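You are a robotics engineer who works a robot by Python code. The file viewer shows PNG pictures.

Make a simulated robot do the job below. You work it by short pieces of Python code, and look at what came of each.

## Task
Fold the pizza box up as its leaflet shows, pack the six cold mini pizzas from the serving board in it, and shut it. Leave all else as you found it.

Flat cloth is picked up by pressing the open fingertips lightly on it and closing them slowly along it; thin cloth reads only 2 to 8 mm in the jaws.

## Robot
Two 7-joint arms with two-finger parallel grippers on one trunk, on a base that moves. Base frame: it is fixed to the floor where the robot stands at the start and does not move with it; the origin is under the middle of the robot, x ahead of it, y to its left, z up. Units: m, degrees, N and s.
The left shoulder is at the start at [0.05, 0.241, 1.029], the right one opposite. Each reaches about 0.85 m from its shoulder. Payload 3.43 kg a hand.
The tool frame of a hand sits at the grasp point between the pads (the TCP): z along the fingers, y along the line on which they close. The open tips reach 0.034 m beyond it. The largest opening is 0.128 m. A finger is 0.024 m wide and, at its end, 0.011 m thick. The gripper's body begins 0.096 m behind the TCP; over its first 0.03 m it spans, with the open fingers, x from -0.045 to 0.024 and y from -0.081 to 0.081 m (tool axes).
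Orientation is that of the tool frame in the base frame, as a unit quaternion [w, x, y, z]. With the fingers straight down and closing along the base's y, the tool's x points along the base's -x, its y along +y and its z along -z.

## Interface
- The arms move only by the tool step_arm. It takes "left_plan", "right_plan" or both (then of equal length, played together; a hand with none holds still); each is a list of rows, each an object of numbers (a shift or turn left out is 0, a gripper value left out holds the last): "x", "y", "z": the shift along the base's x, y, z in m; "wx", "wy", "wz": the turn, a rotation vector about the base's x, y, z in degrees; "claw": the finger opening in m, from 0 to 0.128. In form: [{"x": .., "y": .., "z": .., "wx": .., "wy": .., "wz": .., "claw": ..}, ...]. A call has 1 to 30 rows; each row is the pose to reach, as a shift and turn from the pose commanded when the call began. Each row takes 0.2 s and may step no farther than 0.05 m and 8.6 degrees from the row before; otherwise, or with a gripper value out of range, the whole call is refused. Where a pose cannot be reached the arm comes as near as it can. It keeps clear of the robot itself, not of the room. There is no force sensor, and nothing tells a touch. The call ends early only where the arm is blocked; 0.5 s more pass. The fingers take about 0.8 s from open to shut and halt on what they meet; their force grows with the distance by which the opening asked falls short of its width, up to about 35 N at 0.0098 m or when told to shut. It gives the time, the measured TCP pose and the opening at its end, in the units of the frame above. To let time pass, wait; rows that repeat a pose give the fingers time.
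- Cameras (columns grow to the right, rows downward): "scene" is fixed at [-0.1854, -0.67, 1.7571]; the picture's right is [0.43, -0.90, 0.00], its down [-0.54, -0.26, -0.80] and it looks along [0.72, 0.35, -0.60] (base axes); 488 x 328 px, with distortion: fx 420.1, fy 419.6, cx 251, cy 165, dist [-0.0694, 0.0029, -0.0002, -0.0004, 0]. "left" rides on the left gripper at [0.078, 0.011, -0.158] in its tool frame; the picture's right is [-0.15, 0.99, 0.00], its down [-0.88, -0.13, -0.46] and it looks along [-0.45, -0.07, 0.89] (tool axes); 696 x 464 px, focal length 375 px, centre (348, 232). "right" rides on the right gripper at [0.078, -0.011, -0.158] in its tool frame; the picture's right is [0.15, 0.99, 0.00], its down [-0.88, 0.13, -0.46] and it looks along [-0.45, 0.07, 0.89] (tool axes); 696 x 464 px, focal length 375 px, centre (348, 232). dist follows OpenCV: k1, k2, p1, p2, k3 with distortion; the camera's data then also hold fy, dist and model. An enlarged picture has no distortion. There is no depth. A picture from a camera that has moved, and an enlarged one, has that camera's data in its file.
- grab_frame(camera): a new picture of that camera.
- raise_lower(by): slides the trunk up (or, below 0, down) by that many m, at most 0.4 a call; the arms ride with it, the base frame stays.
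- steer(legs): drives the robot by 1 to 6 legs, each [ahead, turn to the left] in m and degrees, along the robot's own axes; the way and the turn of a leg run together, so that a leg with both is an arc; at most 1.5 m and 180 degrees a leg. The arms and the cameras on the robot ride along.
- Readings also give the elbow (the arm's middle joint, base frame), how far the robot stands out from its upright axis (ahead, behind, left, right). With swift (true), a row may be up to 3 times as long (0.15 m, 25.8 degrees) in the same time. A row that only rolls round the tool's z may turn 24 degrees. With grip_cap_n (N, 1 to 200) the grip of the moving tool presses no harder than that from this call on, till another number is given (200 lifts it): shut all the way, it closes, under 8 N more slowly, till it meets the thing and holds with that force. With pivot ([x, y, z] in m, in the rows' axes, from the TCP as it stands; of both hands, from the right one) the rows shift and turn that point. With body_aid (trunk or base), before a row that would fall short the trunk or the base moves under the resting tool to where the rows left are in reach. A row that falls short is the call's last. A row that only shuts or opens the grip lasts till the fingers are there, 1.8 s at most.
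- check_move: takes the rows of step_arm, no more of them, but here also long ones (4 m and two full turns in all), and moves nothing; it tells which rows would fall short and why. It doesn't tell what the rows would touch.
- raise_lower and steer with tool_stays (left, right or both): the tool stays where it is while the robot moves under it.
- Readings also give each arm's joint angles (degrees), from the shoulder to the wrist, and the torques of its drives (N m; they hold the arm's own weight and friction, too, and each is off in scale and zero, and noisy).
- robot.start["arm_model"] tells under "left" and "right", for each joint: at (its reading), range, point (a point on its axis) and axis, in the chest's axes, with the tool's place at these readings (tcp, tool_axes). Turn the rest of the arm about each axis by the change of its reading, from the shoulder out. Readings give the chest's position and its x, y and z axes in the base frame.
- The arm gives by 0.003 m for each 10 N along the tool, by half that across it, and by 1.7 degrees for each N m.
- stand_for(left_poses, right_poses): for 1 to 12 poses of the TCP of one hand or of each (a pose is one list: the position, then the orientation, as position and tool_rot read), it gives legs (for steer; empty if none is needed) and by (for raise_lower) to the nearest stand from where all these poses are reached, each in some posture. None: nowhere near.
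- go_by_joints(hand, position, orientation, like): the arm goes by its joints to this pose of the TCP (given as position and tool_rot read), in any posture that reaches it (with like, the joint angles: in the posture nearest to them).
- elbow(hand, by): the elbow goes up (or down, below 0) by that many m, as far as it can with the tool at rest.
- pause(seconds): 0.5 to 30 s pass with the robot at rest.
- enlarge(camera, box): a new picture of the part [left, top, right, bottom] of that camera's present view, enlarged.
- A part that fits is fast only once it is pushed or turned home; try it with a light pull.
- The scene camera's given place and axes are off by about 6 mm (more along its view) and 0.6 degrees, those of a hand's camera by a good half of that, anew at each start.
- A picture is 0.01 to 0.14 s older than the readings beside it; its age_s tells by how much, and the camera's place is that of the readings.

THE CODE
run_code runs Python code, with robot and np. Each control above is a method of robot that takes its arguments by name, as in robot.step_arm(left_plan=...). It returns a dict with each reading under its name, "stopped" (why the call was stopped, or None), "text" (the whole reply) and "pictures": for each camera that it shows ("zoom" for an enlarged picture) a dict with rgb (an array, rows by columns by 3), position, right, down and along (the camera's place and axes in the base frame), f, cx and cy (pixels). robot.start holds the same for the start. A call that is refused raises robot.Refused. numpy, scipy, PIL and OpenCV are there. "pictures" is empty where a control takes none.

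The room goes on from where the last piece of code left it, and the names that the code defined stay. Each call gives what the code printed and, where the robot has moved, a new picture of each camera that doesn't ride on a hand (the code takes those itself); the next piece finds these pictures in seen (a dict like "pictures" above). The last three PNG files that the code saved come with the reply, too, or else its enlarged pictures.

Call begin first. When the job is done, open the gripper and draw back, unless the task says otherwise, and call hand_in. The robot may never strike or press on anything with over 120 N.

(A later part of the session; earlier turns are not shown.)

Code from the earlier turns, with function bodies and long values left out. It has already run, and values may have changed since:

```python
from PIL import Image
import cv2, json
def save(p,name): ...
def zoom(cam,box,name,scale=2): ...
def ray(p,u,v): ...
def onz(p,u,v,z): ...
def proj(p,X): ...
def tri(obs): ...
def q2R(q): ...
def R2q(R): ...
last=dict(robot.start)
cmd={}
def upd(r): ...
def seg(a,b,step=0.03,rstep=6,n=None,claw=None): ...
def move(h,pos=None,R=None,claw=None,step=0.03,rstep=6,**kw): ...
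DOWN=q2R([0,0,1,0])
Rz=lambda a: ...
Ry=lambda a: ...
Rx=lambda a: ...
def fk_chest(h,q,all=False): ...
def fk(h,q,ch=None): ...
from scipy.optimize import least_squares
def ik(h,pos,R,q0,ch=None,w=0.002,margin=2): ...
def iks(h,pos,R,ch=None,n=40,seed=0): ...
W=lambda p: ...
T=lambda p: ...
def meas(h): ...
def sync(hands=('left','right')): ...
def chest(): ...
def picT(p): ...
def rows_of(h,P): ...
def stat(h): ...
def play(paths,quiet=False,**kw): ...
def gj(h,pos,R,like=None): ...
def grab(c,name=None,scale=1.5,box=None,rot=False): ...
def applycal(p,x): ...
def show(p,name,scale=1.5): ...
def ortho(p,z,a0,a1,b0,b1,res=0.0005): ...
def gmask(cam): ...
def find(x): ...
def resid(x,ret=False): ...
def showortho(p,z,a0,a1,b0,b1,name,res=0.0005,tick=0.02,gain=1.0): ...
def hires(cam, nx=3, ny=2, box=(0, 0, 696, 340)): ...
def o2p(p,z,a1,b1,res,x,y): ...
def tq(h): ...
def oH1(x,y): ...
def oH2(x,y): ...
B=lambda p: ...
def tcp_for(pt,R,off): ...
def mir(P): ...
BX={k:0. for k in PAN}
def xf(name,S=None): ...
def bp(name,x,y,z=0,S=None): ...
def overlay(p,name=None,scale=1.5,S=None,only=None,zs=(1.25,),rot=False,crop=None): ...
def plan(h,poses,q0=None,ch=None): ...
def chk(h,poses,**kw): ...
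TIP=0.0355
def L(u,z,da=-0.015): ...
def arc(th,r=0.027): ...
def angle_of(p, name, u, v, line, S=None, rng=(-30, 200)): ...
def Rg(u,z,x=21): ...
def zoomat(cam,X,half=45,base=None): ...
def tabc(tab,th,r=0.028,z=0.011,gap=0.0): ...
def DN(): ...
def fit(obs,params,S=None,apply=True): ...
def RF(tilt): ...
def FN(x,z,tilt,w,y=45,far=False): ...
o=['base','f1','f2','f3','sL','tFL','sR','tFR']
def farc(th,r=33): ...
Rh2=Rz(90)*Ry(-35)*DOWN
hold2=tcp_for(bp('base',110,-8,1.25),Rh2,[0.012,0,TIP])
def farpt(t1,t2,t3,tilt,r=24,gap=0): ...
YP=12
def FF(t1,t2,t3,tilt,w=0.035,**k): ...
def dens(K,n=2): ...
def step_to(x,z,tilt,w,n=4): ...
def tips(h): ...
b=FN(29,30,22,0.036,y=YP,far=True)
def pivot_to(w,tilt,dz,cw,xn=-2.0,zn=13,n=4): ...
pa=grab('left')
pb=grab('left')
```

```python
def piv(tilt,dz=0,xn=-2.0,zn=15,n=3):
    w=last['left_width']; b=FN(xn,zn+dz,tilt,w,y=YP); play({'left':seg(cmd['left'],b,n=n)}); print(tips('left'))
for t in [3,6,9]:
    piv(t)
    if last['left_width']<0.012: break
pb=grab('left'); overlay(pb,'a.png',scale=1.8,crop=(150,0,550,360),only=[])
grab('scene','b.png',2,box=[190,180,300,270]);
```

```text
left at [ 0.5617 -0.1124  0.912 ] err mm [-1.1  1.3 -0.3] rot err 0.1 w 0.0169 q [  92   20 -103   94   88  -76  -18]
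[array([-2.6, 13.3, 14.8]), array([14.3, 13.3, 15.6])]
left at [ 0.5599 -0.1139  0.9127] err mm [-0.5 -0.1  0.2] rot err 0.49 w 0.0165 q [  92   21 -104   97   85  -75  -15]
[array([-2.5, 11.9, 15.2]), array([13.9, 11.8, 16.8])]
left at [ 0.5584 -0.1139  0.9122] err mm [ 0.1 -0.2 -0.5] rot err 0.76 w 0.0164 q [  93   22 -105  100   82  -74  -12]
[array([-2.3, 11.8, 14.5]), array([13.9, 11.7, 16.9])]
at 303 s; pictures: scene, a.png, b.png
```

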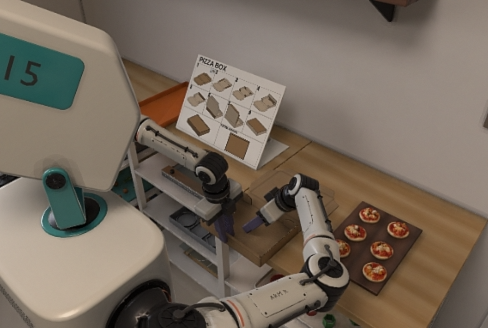

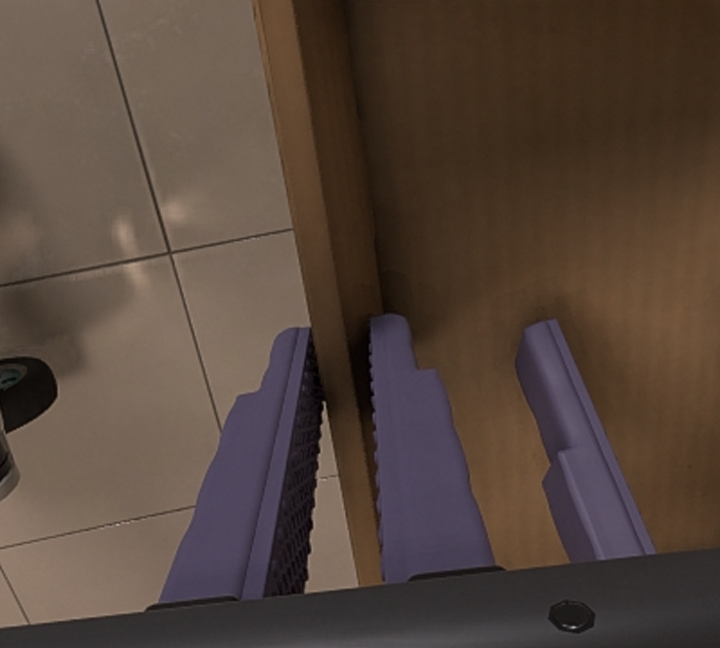

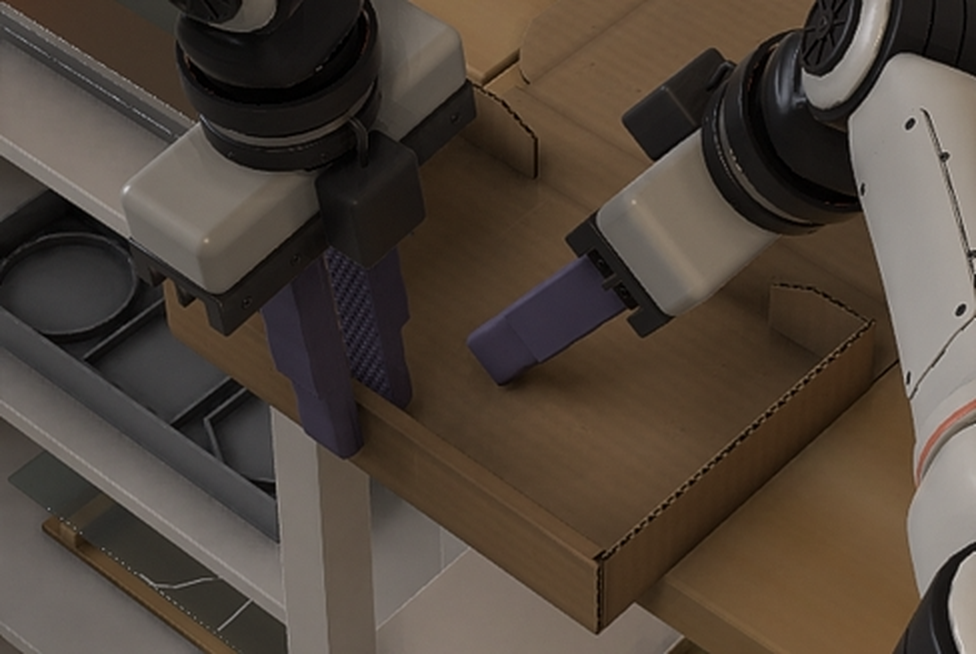

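```python
pr=grab('right'); show(pr,'a.png',1.3)
z1=zoomat('right',bp('base',12,-55,8),70,pr); z2=zoomat('right',bp('base',12,70,8),45,pr)
z3=zoomat('left',bp('base',10,70,10),50); z4=grab('scene',box=[238,232,280,270])
Image.fromarray(np.vstack([np.hstack([z1['rgb'],z2['rgb']]),np.hstack([z3['rgb'],cv2.resize(z4['rgb'],(696,464))])])).save('b.png')
```

```text
at 303 s; pictures: a.png, b.png
```

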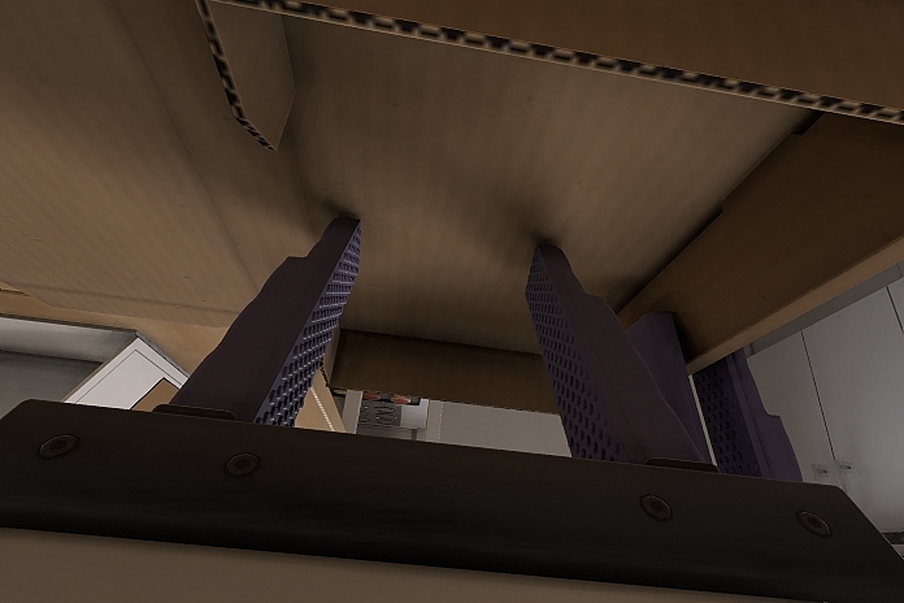

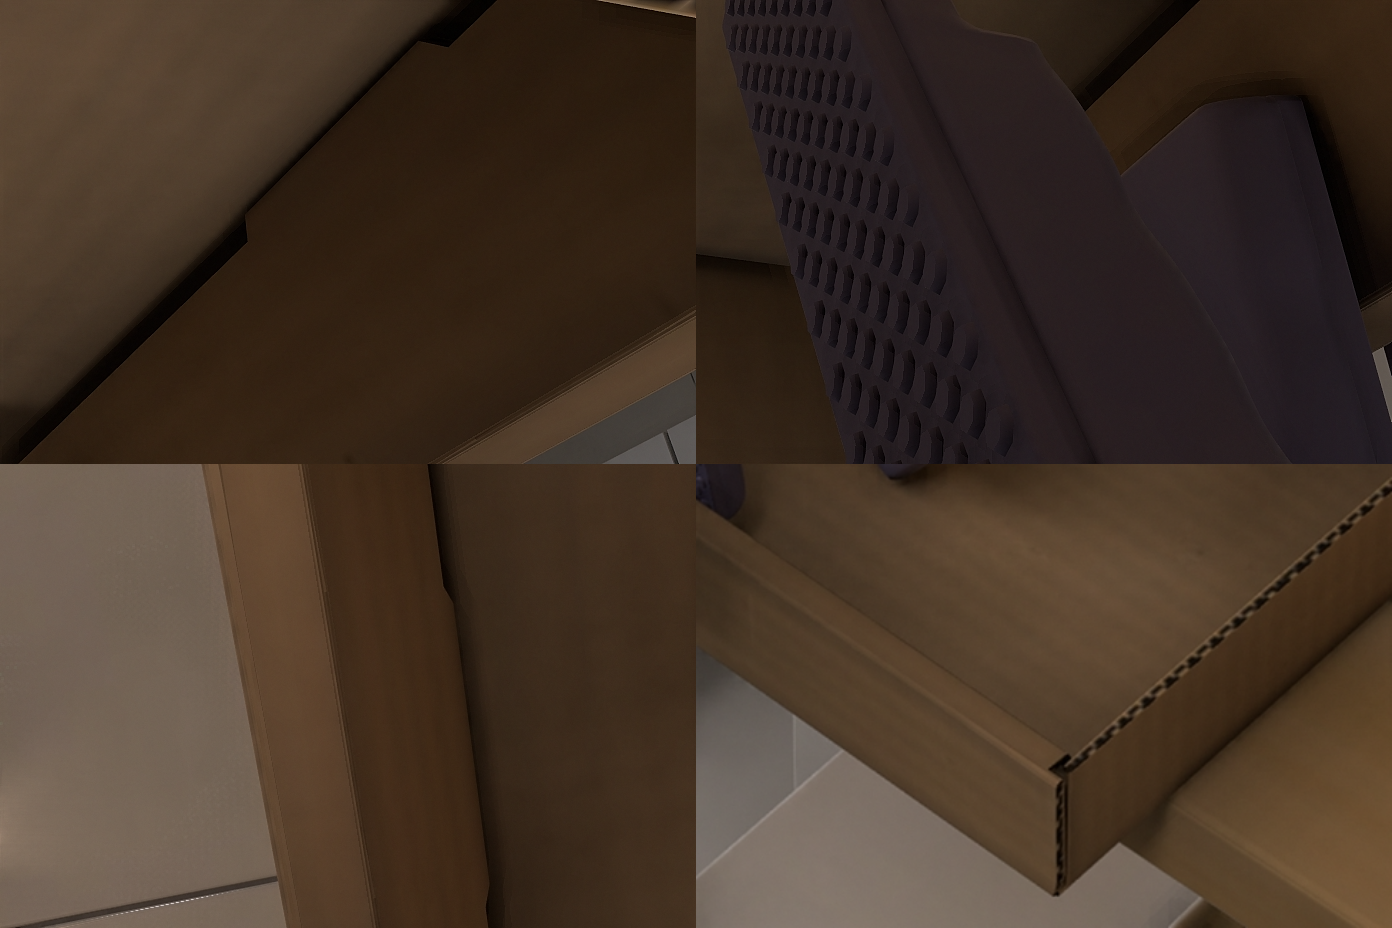

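```python
def fitl(obs,params,S=None,apply=True,prior=0.02):
    # obs: (pic,panel,X or (X1,X2),uv)
    S0=dict(S or BX); sc=np.array([0.001 if k in('a','b','dz') else 1. for k in params])
    def f(x):
        S=dict(S0); out=[]
        for k,v in zip(params,x*sc): S[k]=S0[k]+v
        for p,n,X,uv in obs:
            X=np.array(X,float)
            if X.ndim==1: out+=list((proj(p,bp(n,*X,S=S))[0]-np.array(uv))*375/p['f'])
            else:
                A,Bq=proj(p,[bp(n,*X[0],S=S),bp(n,*X[1],S=S)]); d=(Bq-A)/np.linalg.norm(Bq-A); e=np.array(uv)-A
                out.append((d[0]*e[1]-d[1]*e[0])*375/p['f'])
        return np.r_[out,prior*x]
    s=least_squares(f,np.zeros(len(params)),jac='3-point')
    out={k:S0[k]+v for k,v in zip(params,s.x*sc)}
    print({k:round(float(v),4) for k,v in out.items()},'res',np.round(s.fun[:-len(params)],1))
    if apply: BX.update(out)
    return out
BX.update(f1=90,f2=95,f3=68)
ln=lambda x,z,y0=40,y1=90:((x,y0,z),(x,y1,z))
fitl([(z3,'f3',(-84,78.9,-1.25),(454,601-464)),(z3,'f3',(-84,47.6,-1.25),(491,882-464)),(z3,'f1',ln(-39.2,-1.25),(243,236)),(z3,'f2',ln(-39.2,-1.25),(253,236)),(z3,'f2',ln(-45.1,-1.25),(333,236)),(z3,'f3',ln(-45.1,-1.25),(341,236))],['a','b','f2','f3'],apply=False)
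Image.fromarray(np.hstack([overlay(z,scale=1,only=['f1','f2','f3','slotL','slotR'],zs=(-1.25,)) for z in(z1,z3)])).save('a.png')
z5=zoomat('left',bp('base',5,85,38),26); show(z5,'b.png',1.3)
```

```text
{'a': 0.557, 'b': -0.1266, 'f2': 88.3406, 'f3': 65.7619} res [-0.1 -0.7  0.1  0.8 -0.7 -1.5  1.5  0.6]
at 303 s; pictures: a.png, b.png
```

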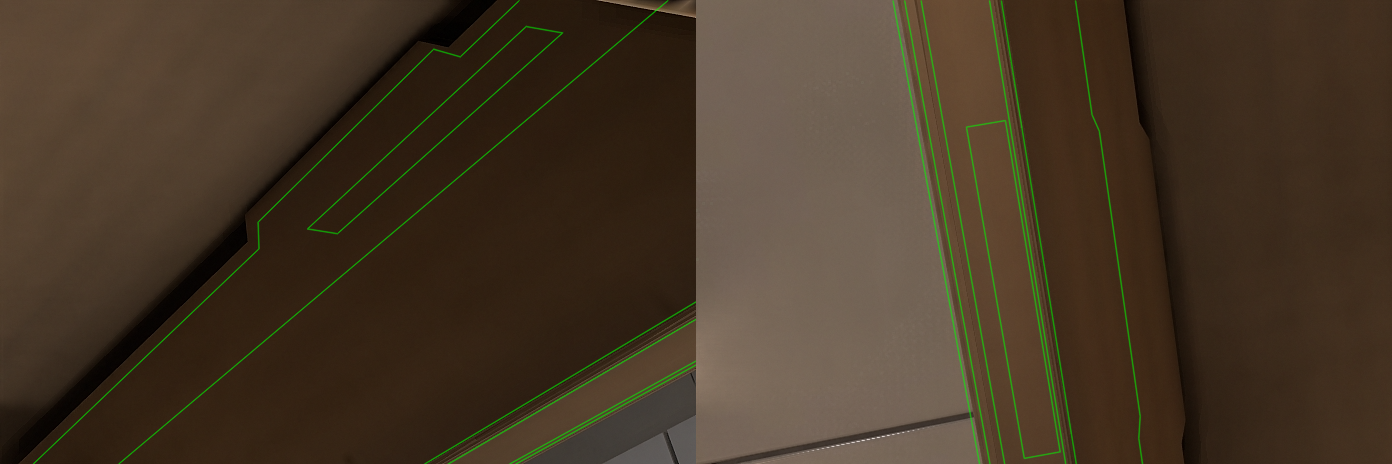

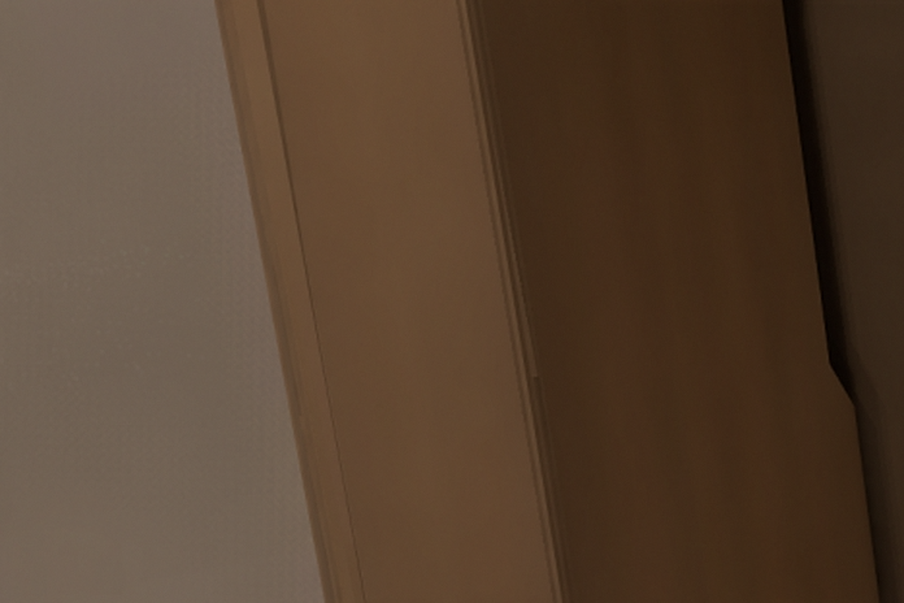

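```python
z6=zoomat('right',bp('base',3,-40,40),28,pr)
ims=[]
for f2 in(90,108):
    S=dict(BX); S.update(f2=f2,f3=156-f2,a=0.557); ims.append(overlay(z6,scale=1,S=S,only=['f1','f2','f3'],zs=(-1.25,)))
z7=grab('scene',box=[248,236,266,248])
z8=zoomat('right',bp('base',20,-47,2),28,pr)
Image.fromarray(np.vstack([np.hstack(ims),np.hstack([cv2.resize(z7['rgb'],(696,464)),np.clip(z8['rgb']*2.0,0,255).astype(np.uint8)])])).save('a.png')
```

```text
at 303 s; pictures: a.png
```

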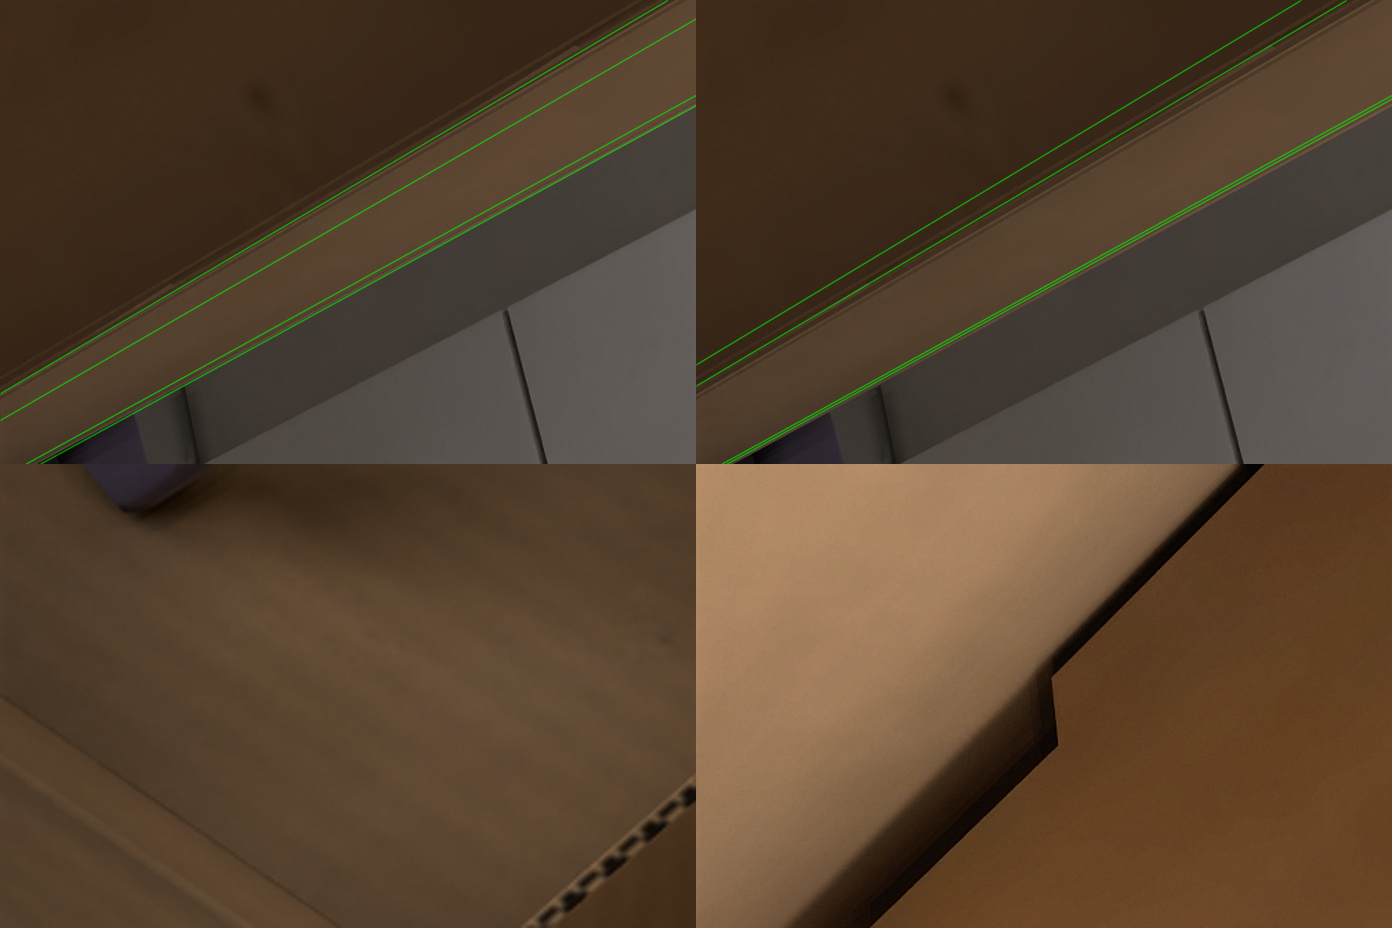

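```python
w=0.027
play({'left':seg(cmd['left'],FN(-2.5,13,4,w,y=YP),n=4,claw=w)}); print(tips('left'))
play({'left':seg(cmd['left'],FN(-2.5,1.5,0,w,y=YP),n=5,claw=w)}); print(tips('left'))
z1=zoomat('right',bp('base',15,-30,10),90)
play({'left':seg(cmd['left'],FN(-2.0,3,0,0.018,y=YP),n=4,claw=0.016)}); print(tips('left'))
play({'left':seg(cmd['left'],FN(-2.0,3.5,0,0.011,y=YP),n=4,claw=0.0)}); print(tips('left'))
z2=zoomat('right',bp('base',15,-30,10),90)
Image.fromarray(np.hstack([z1['rgb'],z2['rgb']])).save('a.png')
```

```text
left at [ 0.5667 -0.1128  0.9121] err mm [0.5 1.1 1.4] rot err 0.16 w 0.0282 q [  92   20 -103   94   87  -76  -18]
[array([-2.6, 13.1, 14.3]), array([25.6, 13.2, 16.3])]
left at [ 0.5688 -0.1137  0.9011] err mm [0.1 0.2 2.8] rot err 0.46 w 0.0283 q [  90   19 -103   88   90  -77  -22]
[array([-2.8, 12.3,  4.1]), array([25.5, 12.2,  4.4])]
left at [ 0.5656 -0.1141  0.9002] err mm [ 0.9 -0.3  0.3] rot err 0.99 w 0.0215 q [  90   19 -103   90   89  -77  -21]
[array([-2.3, 11.8,  3.2]), array([19.2, 11.8,  3.5])]
left at [ 0.5626 -0.1133  0.9007] err mm [1.4 0.4 0.3] rot err 0.84 w 0.0142 q [  90   20 -103   91   89  -77  -20]
[array([-1.7, 12.5,  3.8]), array([12.5, 12.5,  4. ])]
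at 309 s; pictures: scene, a.png
```

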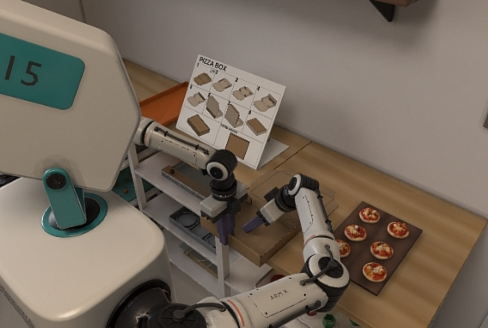

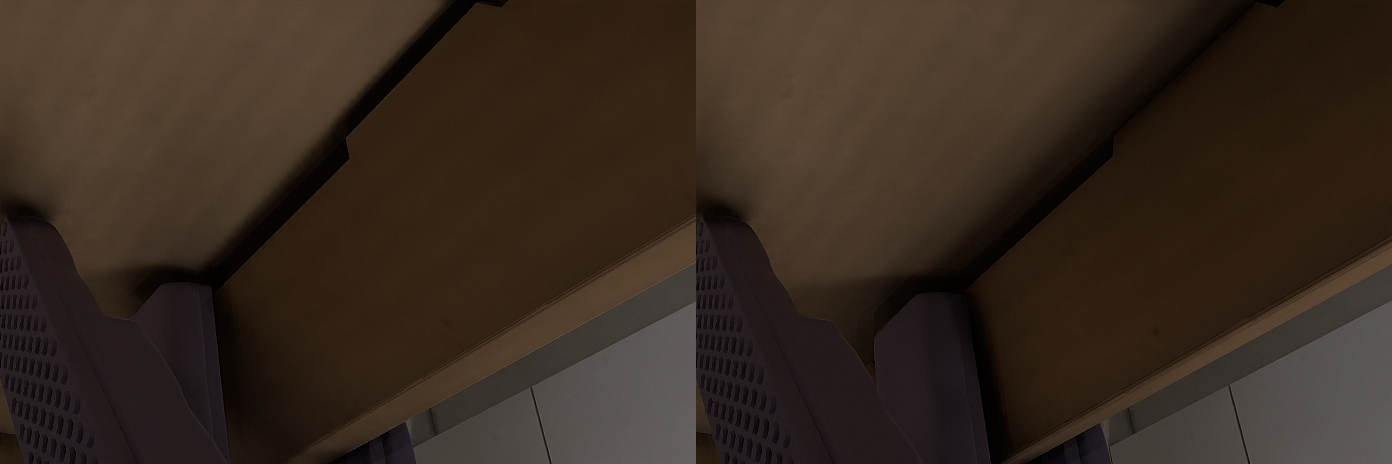

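```python
move('left',claw=0.0); print(tips('left'))
for t in [3,6,3,0,4]:
    piv(t,xn=-1.5,zn=4.0,n=2)
    if last['left_width']<0.009: break
z2=zoomat('right',bp('base',15,-30,10),90); z3=zoomat('left',bp('base',10,70,10),50)
Image.fromarray(np.hstack([z2['rgb'],z3['rgb']])).save('a.png')
```

```text
left at [ 0.5612 -0.1133  0.9009] err mm [-0.1  0.4  0.6] rot err 0.24 w 0.0082 q [  90   20 -103   91   90  -77  -21]
[array([-0.7, 12.4,  4.1]), array([ 7.5, 12.3,  4. ])]
left at [ 0.5591 -0.1129  0.9005] err mm [ 0.6  0.8 -0.5] rot err 1.44 w 0.0087 q [  90   20 -103   93   88  -77  -19]
[array([-2.1, 12.8,  3.5]), array([ 6.6, 12.8,  3.8])]
at 311 s; pictures: scene, a.png
```

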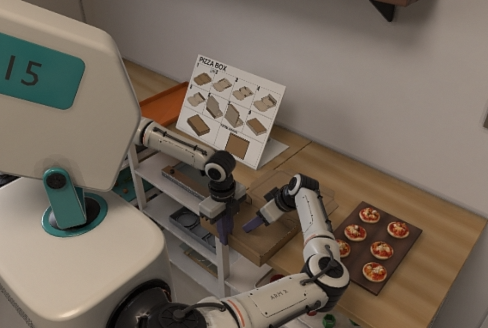

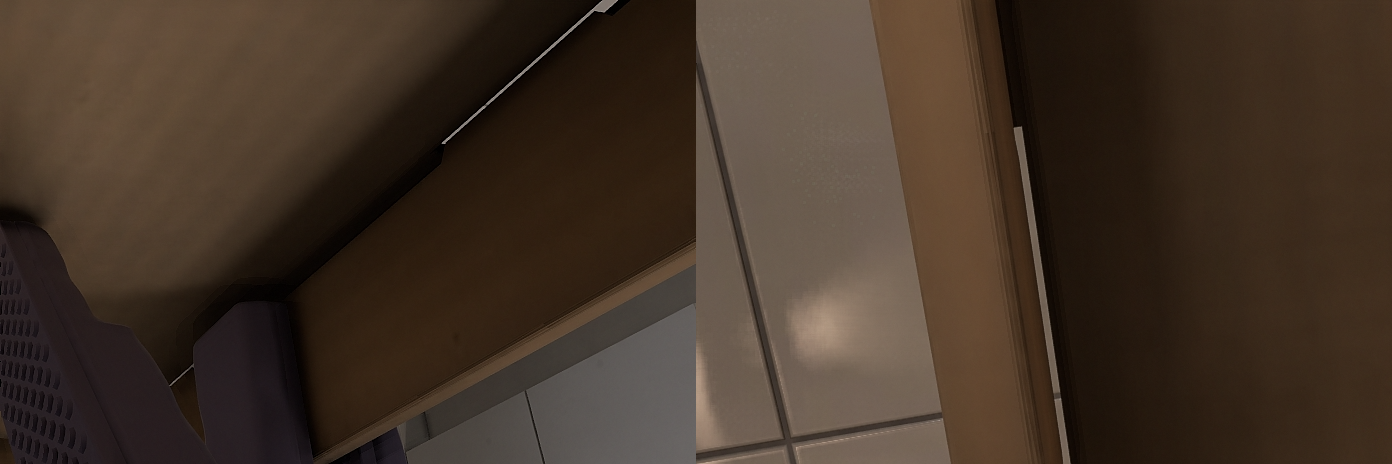

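```python
piv(0,xn=-0.9,zn=4.0,n=2)
move('right',hold2+[0,0,0.02],Rh2,step=0.006,quiet=True)
move('right',hold2+[0.0,-0.06,0.09],Rh2,quiet=True)
move('right',[0.62,-0.30,1.0],Rz(90)*Ry(-20)*DOWN,claw=0,quiet=True)
BX.update(a=0.606,b=-0.135,yaw=0,f1=90,f2=78,f3=102)
move('left',*FN(-0.9,4.3,0,last['left_width'],y=YP),step=0.006)
pr=grab('right'); overlay(pr,'a.png',scale=1.3)
grab('scene','b.png',2,box=[205,175,305,265]);
```

```text
left at [ 0.5609 -0.1117  0.901 ] err mm [-0.2  2.   0.1] rot err 0.27 w 0.0083 q [  89   20 -103   90   90  -77  -21]
[array([-1.1, 14. ,  4.2]), array([ 7.2, 14. ,  4.1])]
left at [ 0.6089 -0.1225  0.9009] err mm [-0.3  0.5 -0.2] rot err 0.2 w 0.0083 q [  88   14 -101   76   91  -78  -29]
at 318 s; pictures: scene, a.png, b.png
```

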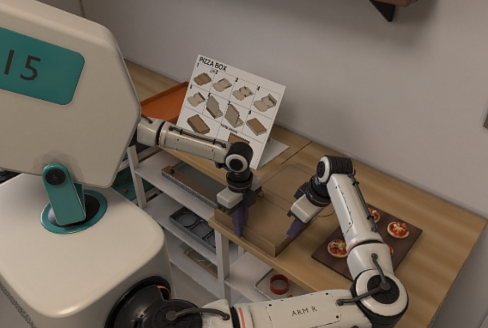

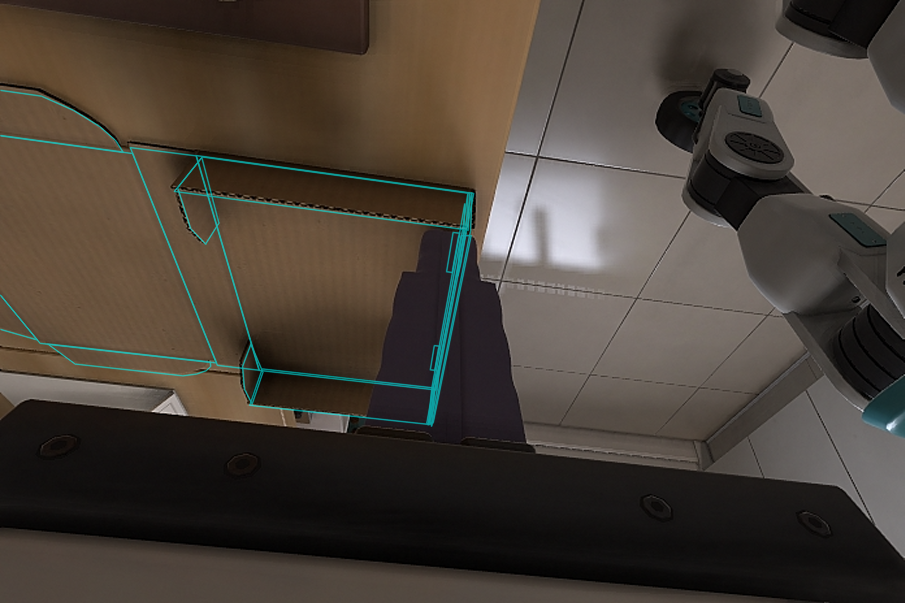

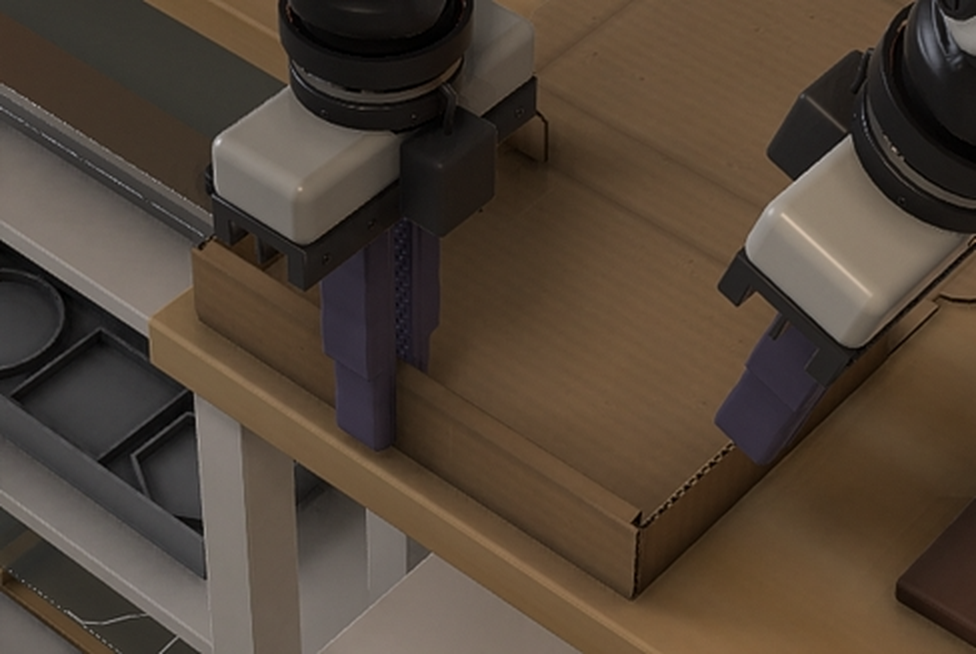

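```python
Rp=Rz(90)*Ry(-25)*DOWN
def PR(x,z,y=-65): return tcp_for(bp('base',x,y,z),Rp,[0.012,0,TIP])
move('right',PR(9,60),Rp,quiet=True)
move('right',PR(9,45),Rp,step=0.008)
za=zoomat('left',bp('base',8,65,20),50); zs1=grab('scene',box=[205,195,290,255])
move('left',claw=0.006)
zb=zoomat('left',bp('base',8,65,20),50)
for z in [41,38,35,32,29]:
    move('right',PR(9,z),Rp,step=0.003,quiet=True); print(z,np.round((meas('right')[0]-cmd['right'][0])*1000,1),last['left_width'])
zc=zoomat('left',bp('base',8,65,20),50); zs2=grab('scene',box=[205,195,290,255])
Image.fromarray(np.hstack([z['rgb'][:,150:550] for z in(za,zb,zc)])).save('a.png')
Image.fromarray(np.hstack([cv2.resize(z['rgb'],None,fx=1.5,fy=1.5) for z in(zs1,zs2)])).save('b.png')
```

```text
right at [ 0.6159 -0.2041  0.9427] err mm [ 0.9 -0.  -0.9] rot err 0.16 w 0.0 q [ 78  28 -82  84  94 -70 -37]
left at [ 0.6097 -0.1225  0.9024] err mm [0.4 0.5 1.2] rot err 0.3 w 0.0088 q [  88   14 -101   76   91  -78  -28]
41 [ 1.9 -1.2 -1.7] 0.0088
38 [ 0.7 -1.8  0. ] 0.0088
35 [ 0.6 -1.9  2.5] 0.0088
32 [ 1.5 -0.8  5.5] 0.0089
29 [ 2.9 -0.9  7.8] 0.009
at 324 s; pictures: scene, a.png, b.png
```

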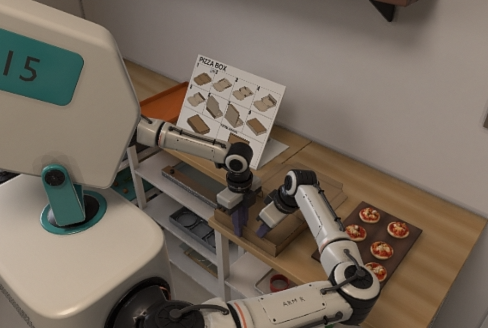

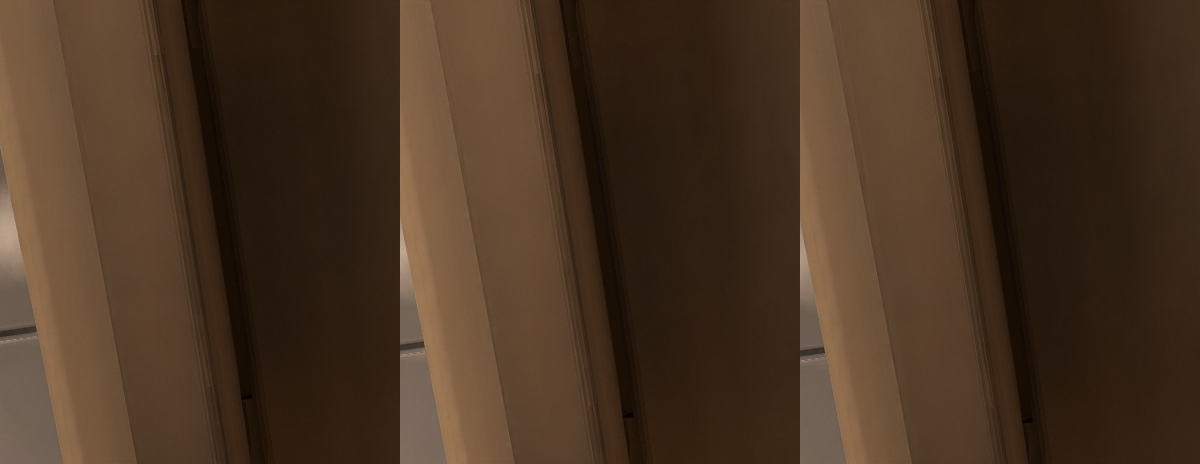

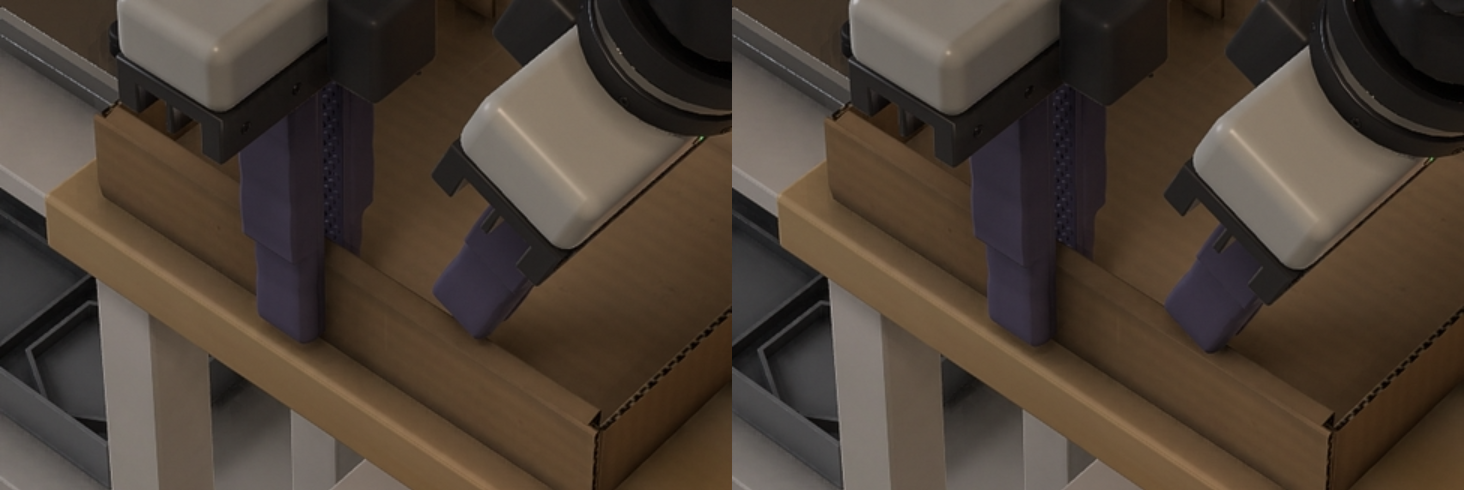

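```python
move('right',PR(9,46),Rp,step=0.006,quiet=True)
move('right',PR(4.5,46),Rp,quiet=True)
zs1=grab('scene',box=[245,222,293,254])
for z in [42,39,36,32,28,24,20]:
    move('right',PR(4.5,z),Rp,step=0.004,quiet=True); print(z,np.round((meas('right')[0]-cmd['right'][0])*1000,1),last['left_width'])
zs2=grab('scene',box=[245,222,293,254])
Image.fromarray(np.hstack([cv2.resize(z['rgb'],None,fx=1.5,fy=1.5) for z in(zs1,zs2)])).save('b.png')
pr=grab('right'); show(pr,'a.png',1.3)
```

```text
42 [ 1.4  0.  -2.2] 0.0089
39 [1.3 0.2 0.3] 0.0089
36 [1.5 0.8 2.8] 0.0089
32 [1.4 0.7 6.7] 0.0089
28 [ 1.4  0.7 10.5] 0.009
24 [ 1.5  0.6 14.4] 0.009
20 [ 1.4  1.9 19.2] 0.009
at 329 s; pictures: scene, b.png, a.png
```

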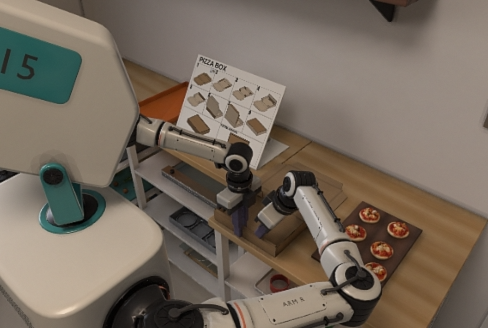

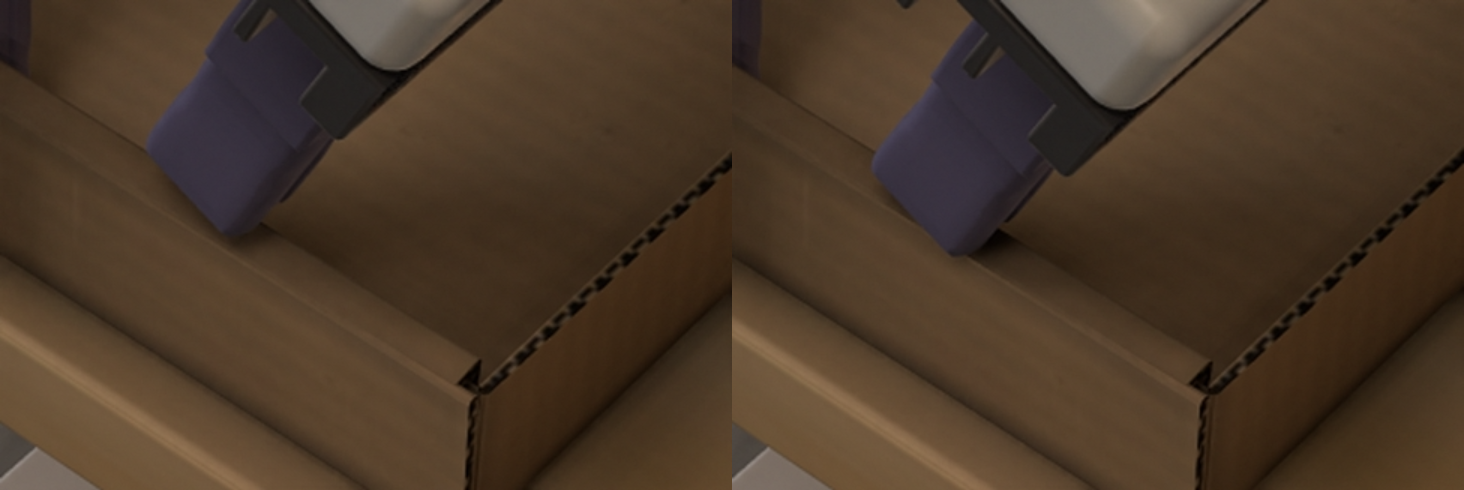

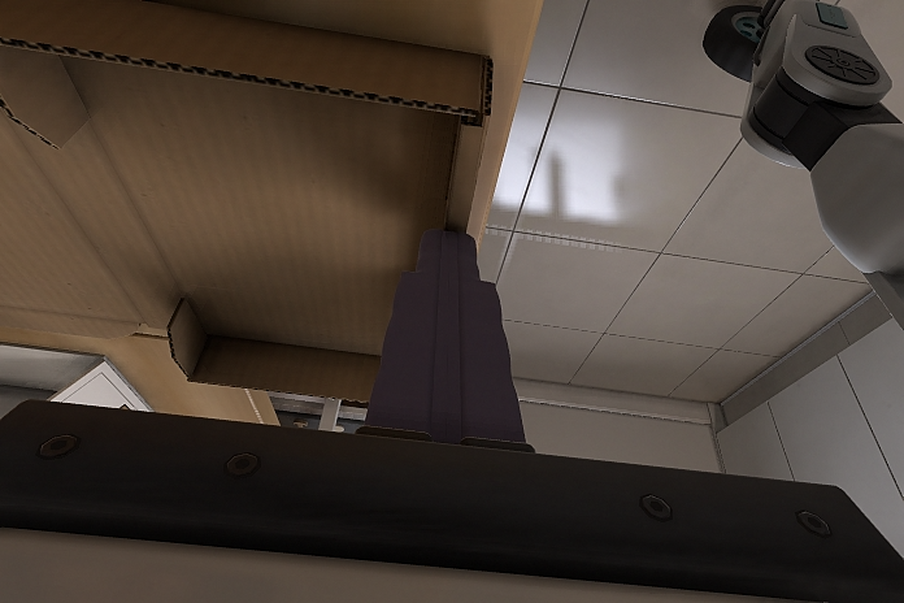

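```python
z1=grab('right',box=[320,40,420,107]); z2=grab('right',box=[300,85,400,185])
S=dict(BX); S.update(f2=90,f3=90)
Image.fromarray(np.hstack([np.clip(z1['rgb']*1.4,0,255).astype(np.uint8),np.clip(z2['rgb']*1.6,0,255).astype(np.uint8)])).save('a.png')
overlay(z1,'b.png',scale=1,S=S,only=['f1','f2','f3','sR','tFR'],zs=(1.25,-1.25));
```

```text
at 329 s; pictures: a.png, b.png
```

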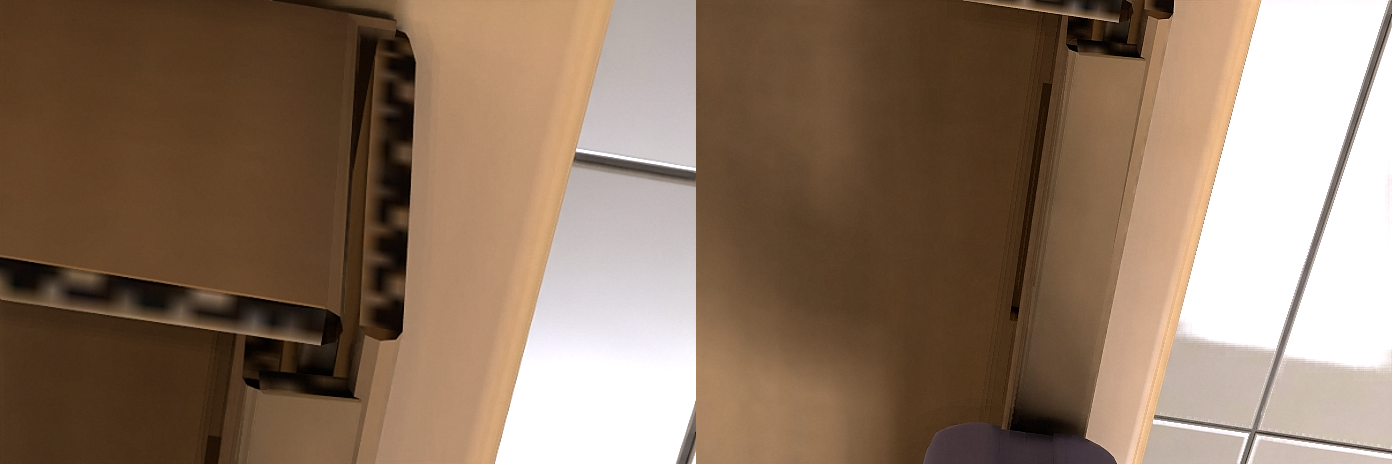

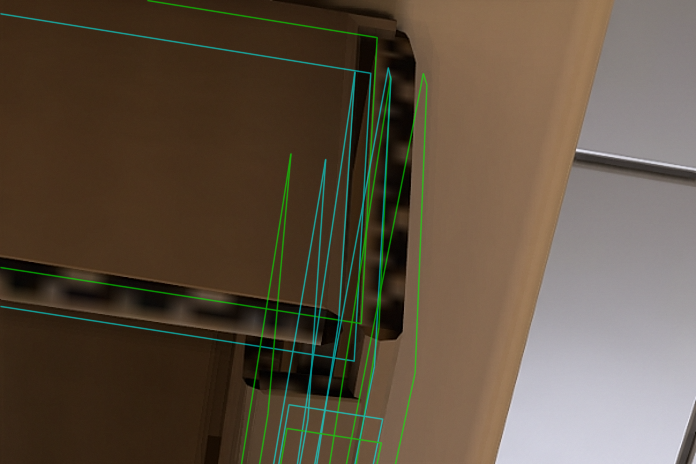

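```python
move('left',claw=0.016)
z1=grab('right',box=[300,40,420,190])
move('right',PR(6,24),Rp,step=0.004,quiet=True)
move('right',PR(4.5,50),Rp,step=0.004,quiet=True)
z2=grab('right',box=[300,40,420,190])
move('left',claw=0.03)
z3=grab('right',box=[300,40,420,190])
Image.fromarray(np.hstack([np.clip(z['rgb'][:,150:550]*1.4,0,255).astype(np.uint8) for z in(z1,z2,z3)])).save('a.png')
grab('scene','b.png',2,box=[205,175,305,265]);
```

```text
left at [ 0.6076 -0.1236  0.9015] err mm [-1.7 -0.6  0.3] rot err 0.29 w 0.0161 q [  88   14 -102   75   91  -78  -29]
left at [ 0.6095 -0.1216  0.9012] err mm [0.3 1.4 0. ] rot err 0.27 w 0.0298 q [  88   14 -101   76   91  -78  -28]
at 335 s; pictures: scene, a.png, b.png
```

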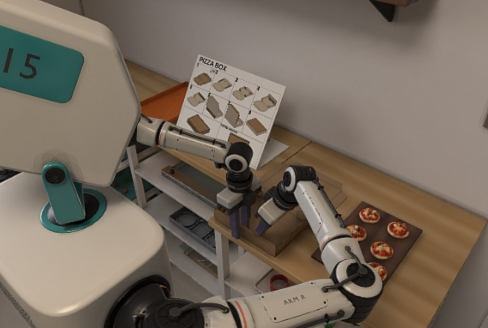

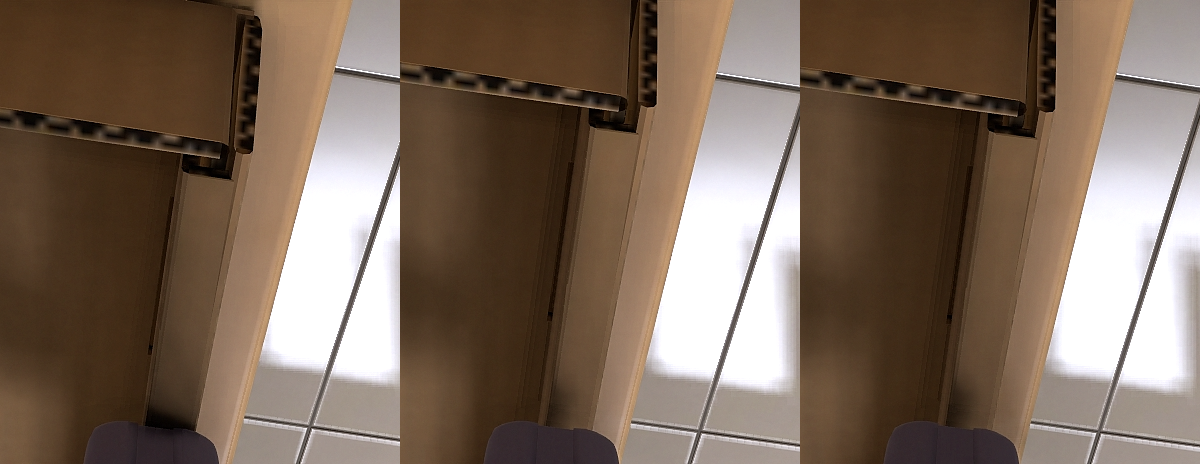

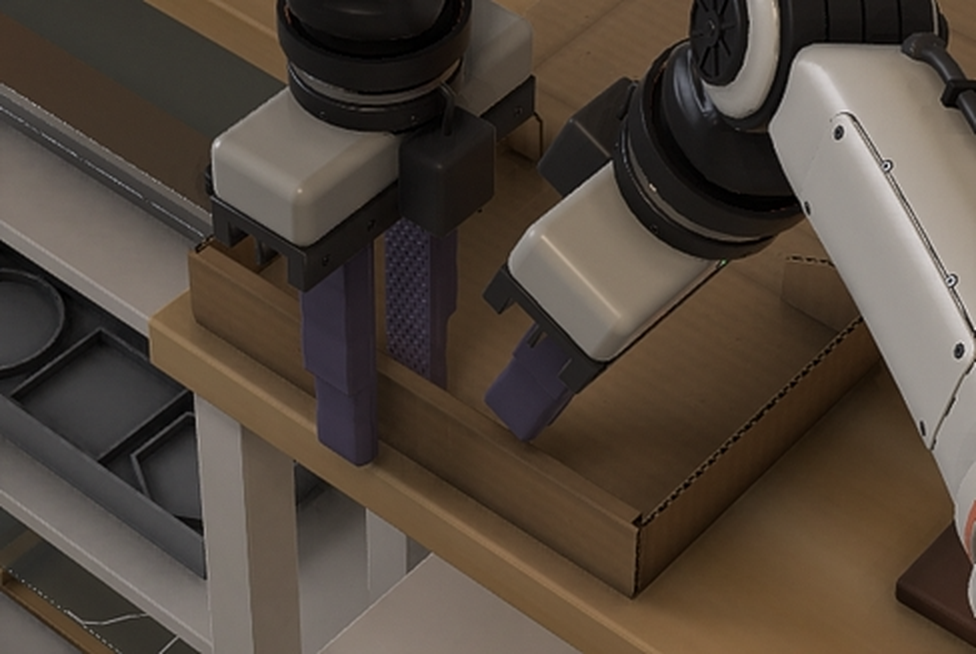

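```python
BX.update(f2=85,f3=95,sL=88,sR=89)
move('right',PR(10,120,-150),Rp,quiet=True)
move('left',*FN(-10,70,0,0.03,y=YP),step=0.015,quiet=True)
move('left',[0.52,0.03,1.03],RF(0),quiet=True)
move('right',[0.55,-0.33,1.03],Rz(90)*Ry(-10)*DOWN,quiet=True)
r=upd(robot.steer(legs=[[0.15,0]])); sync(); print(r['stopped'],chest()[0],last['robot x, y, heading'],last['stands out'])
Rv=Rz(135)*Ry(-22)*DOWN
chk('right',[(np.array([0.665,-0.19,0.96]),Rv)])
move('right',[0.665,-0.19,0.96],Rv,claw=0.128)
pr=grab('right'); overlay(pr,'a.png',scale=1.3)
z1=zoomat('right',bp('base',7,-63,3),45,pr); z2=zoomat('right',bp('base',7,63,3),35,pr)
Image.fromarray(np.hstack([np.clip(z['rgb']*1.5,0,255).astype(np.uint8) for z in(z1,z2)])).save('b.png')
```

```text
None [ 0.2468 -0.1732  1.213 ] [0.1931, -0.2274, -14.4] [0.517, 0.28, 0.521, 0.511]
every row is in reach
right at [ 0.6638 -0.1913  0.9598] err mm [-1.2 -1.3 -0.2] rot err 0.34 w 0.1279 q [ 80  24 -82  91 102 -86 -69]
at 344 s; pictures: scene, a.png, b.png
```

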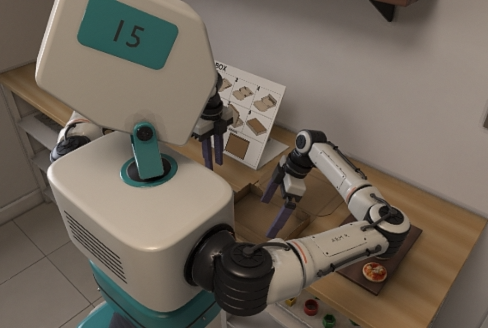

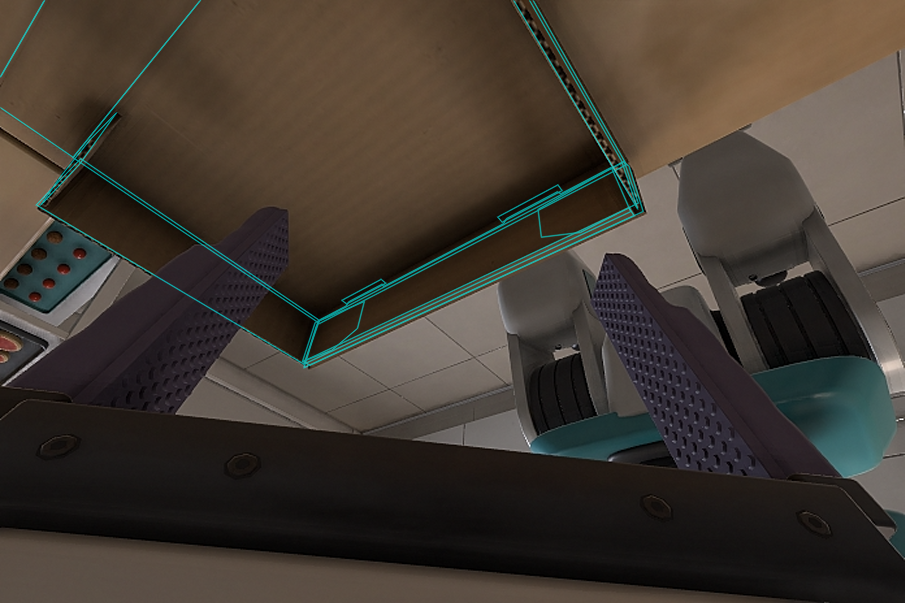

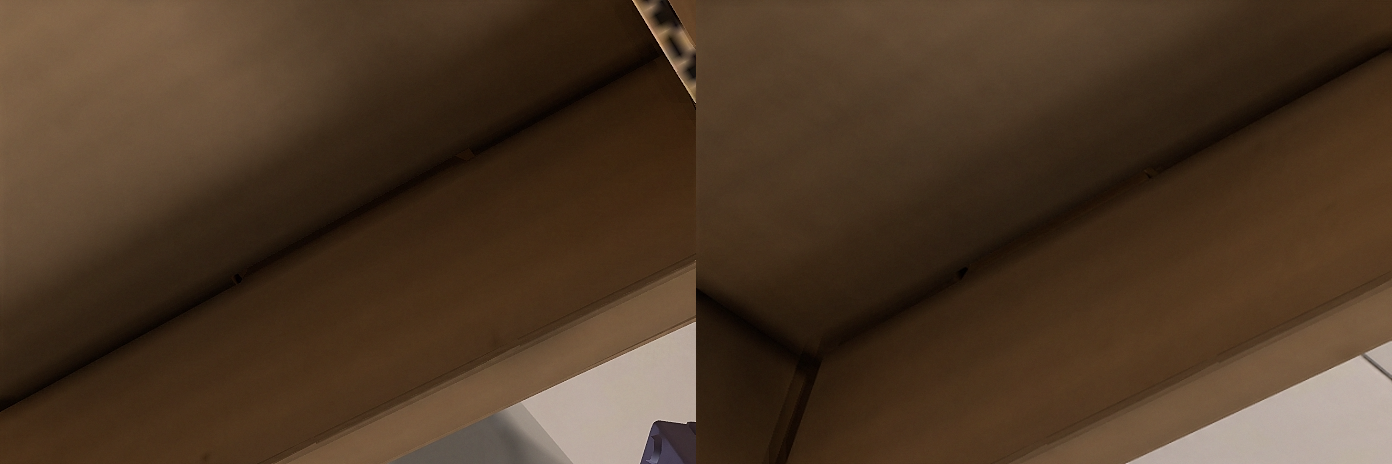

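```python
move('right',[0.70,-0.36,1.04],Rz(45)*Ry(-10)*DOWN,quiet=True)
move('left',[0.66,-0.05,1.02],Rz(-45)*DOWN,quiet=True)
move('left',[0.68,-0.12,1.03],Ry(-3)*DOWN,claw=0.128)
pl=grab('left'); overlay(pl,'a.png',scale=2,crop=(100,0,600,340),only=['base','sL','sR','f1','tBL','tBR','rw','lid'],zs=(-1.25,))
```

```text
left at [ 0.6801 -0.1195  1.0309] err mm [0.1 0.5 0.9] rot err 0.32 w 0.1282 q [107  21 -99 100 102 -84  76]
at 352 s; pictures: scene, a.png
```

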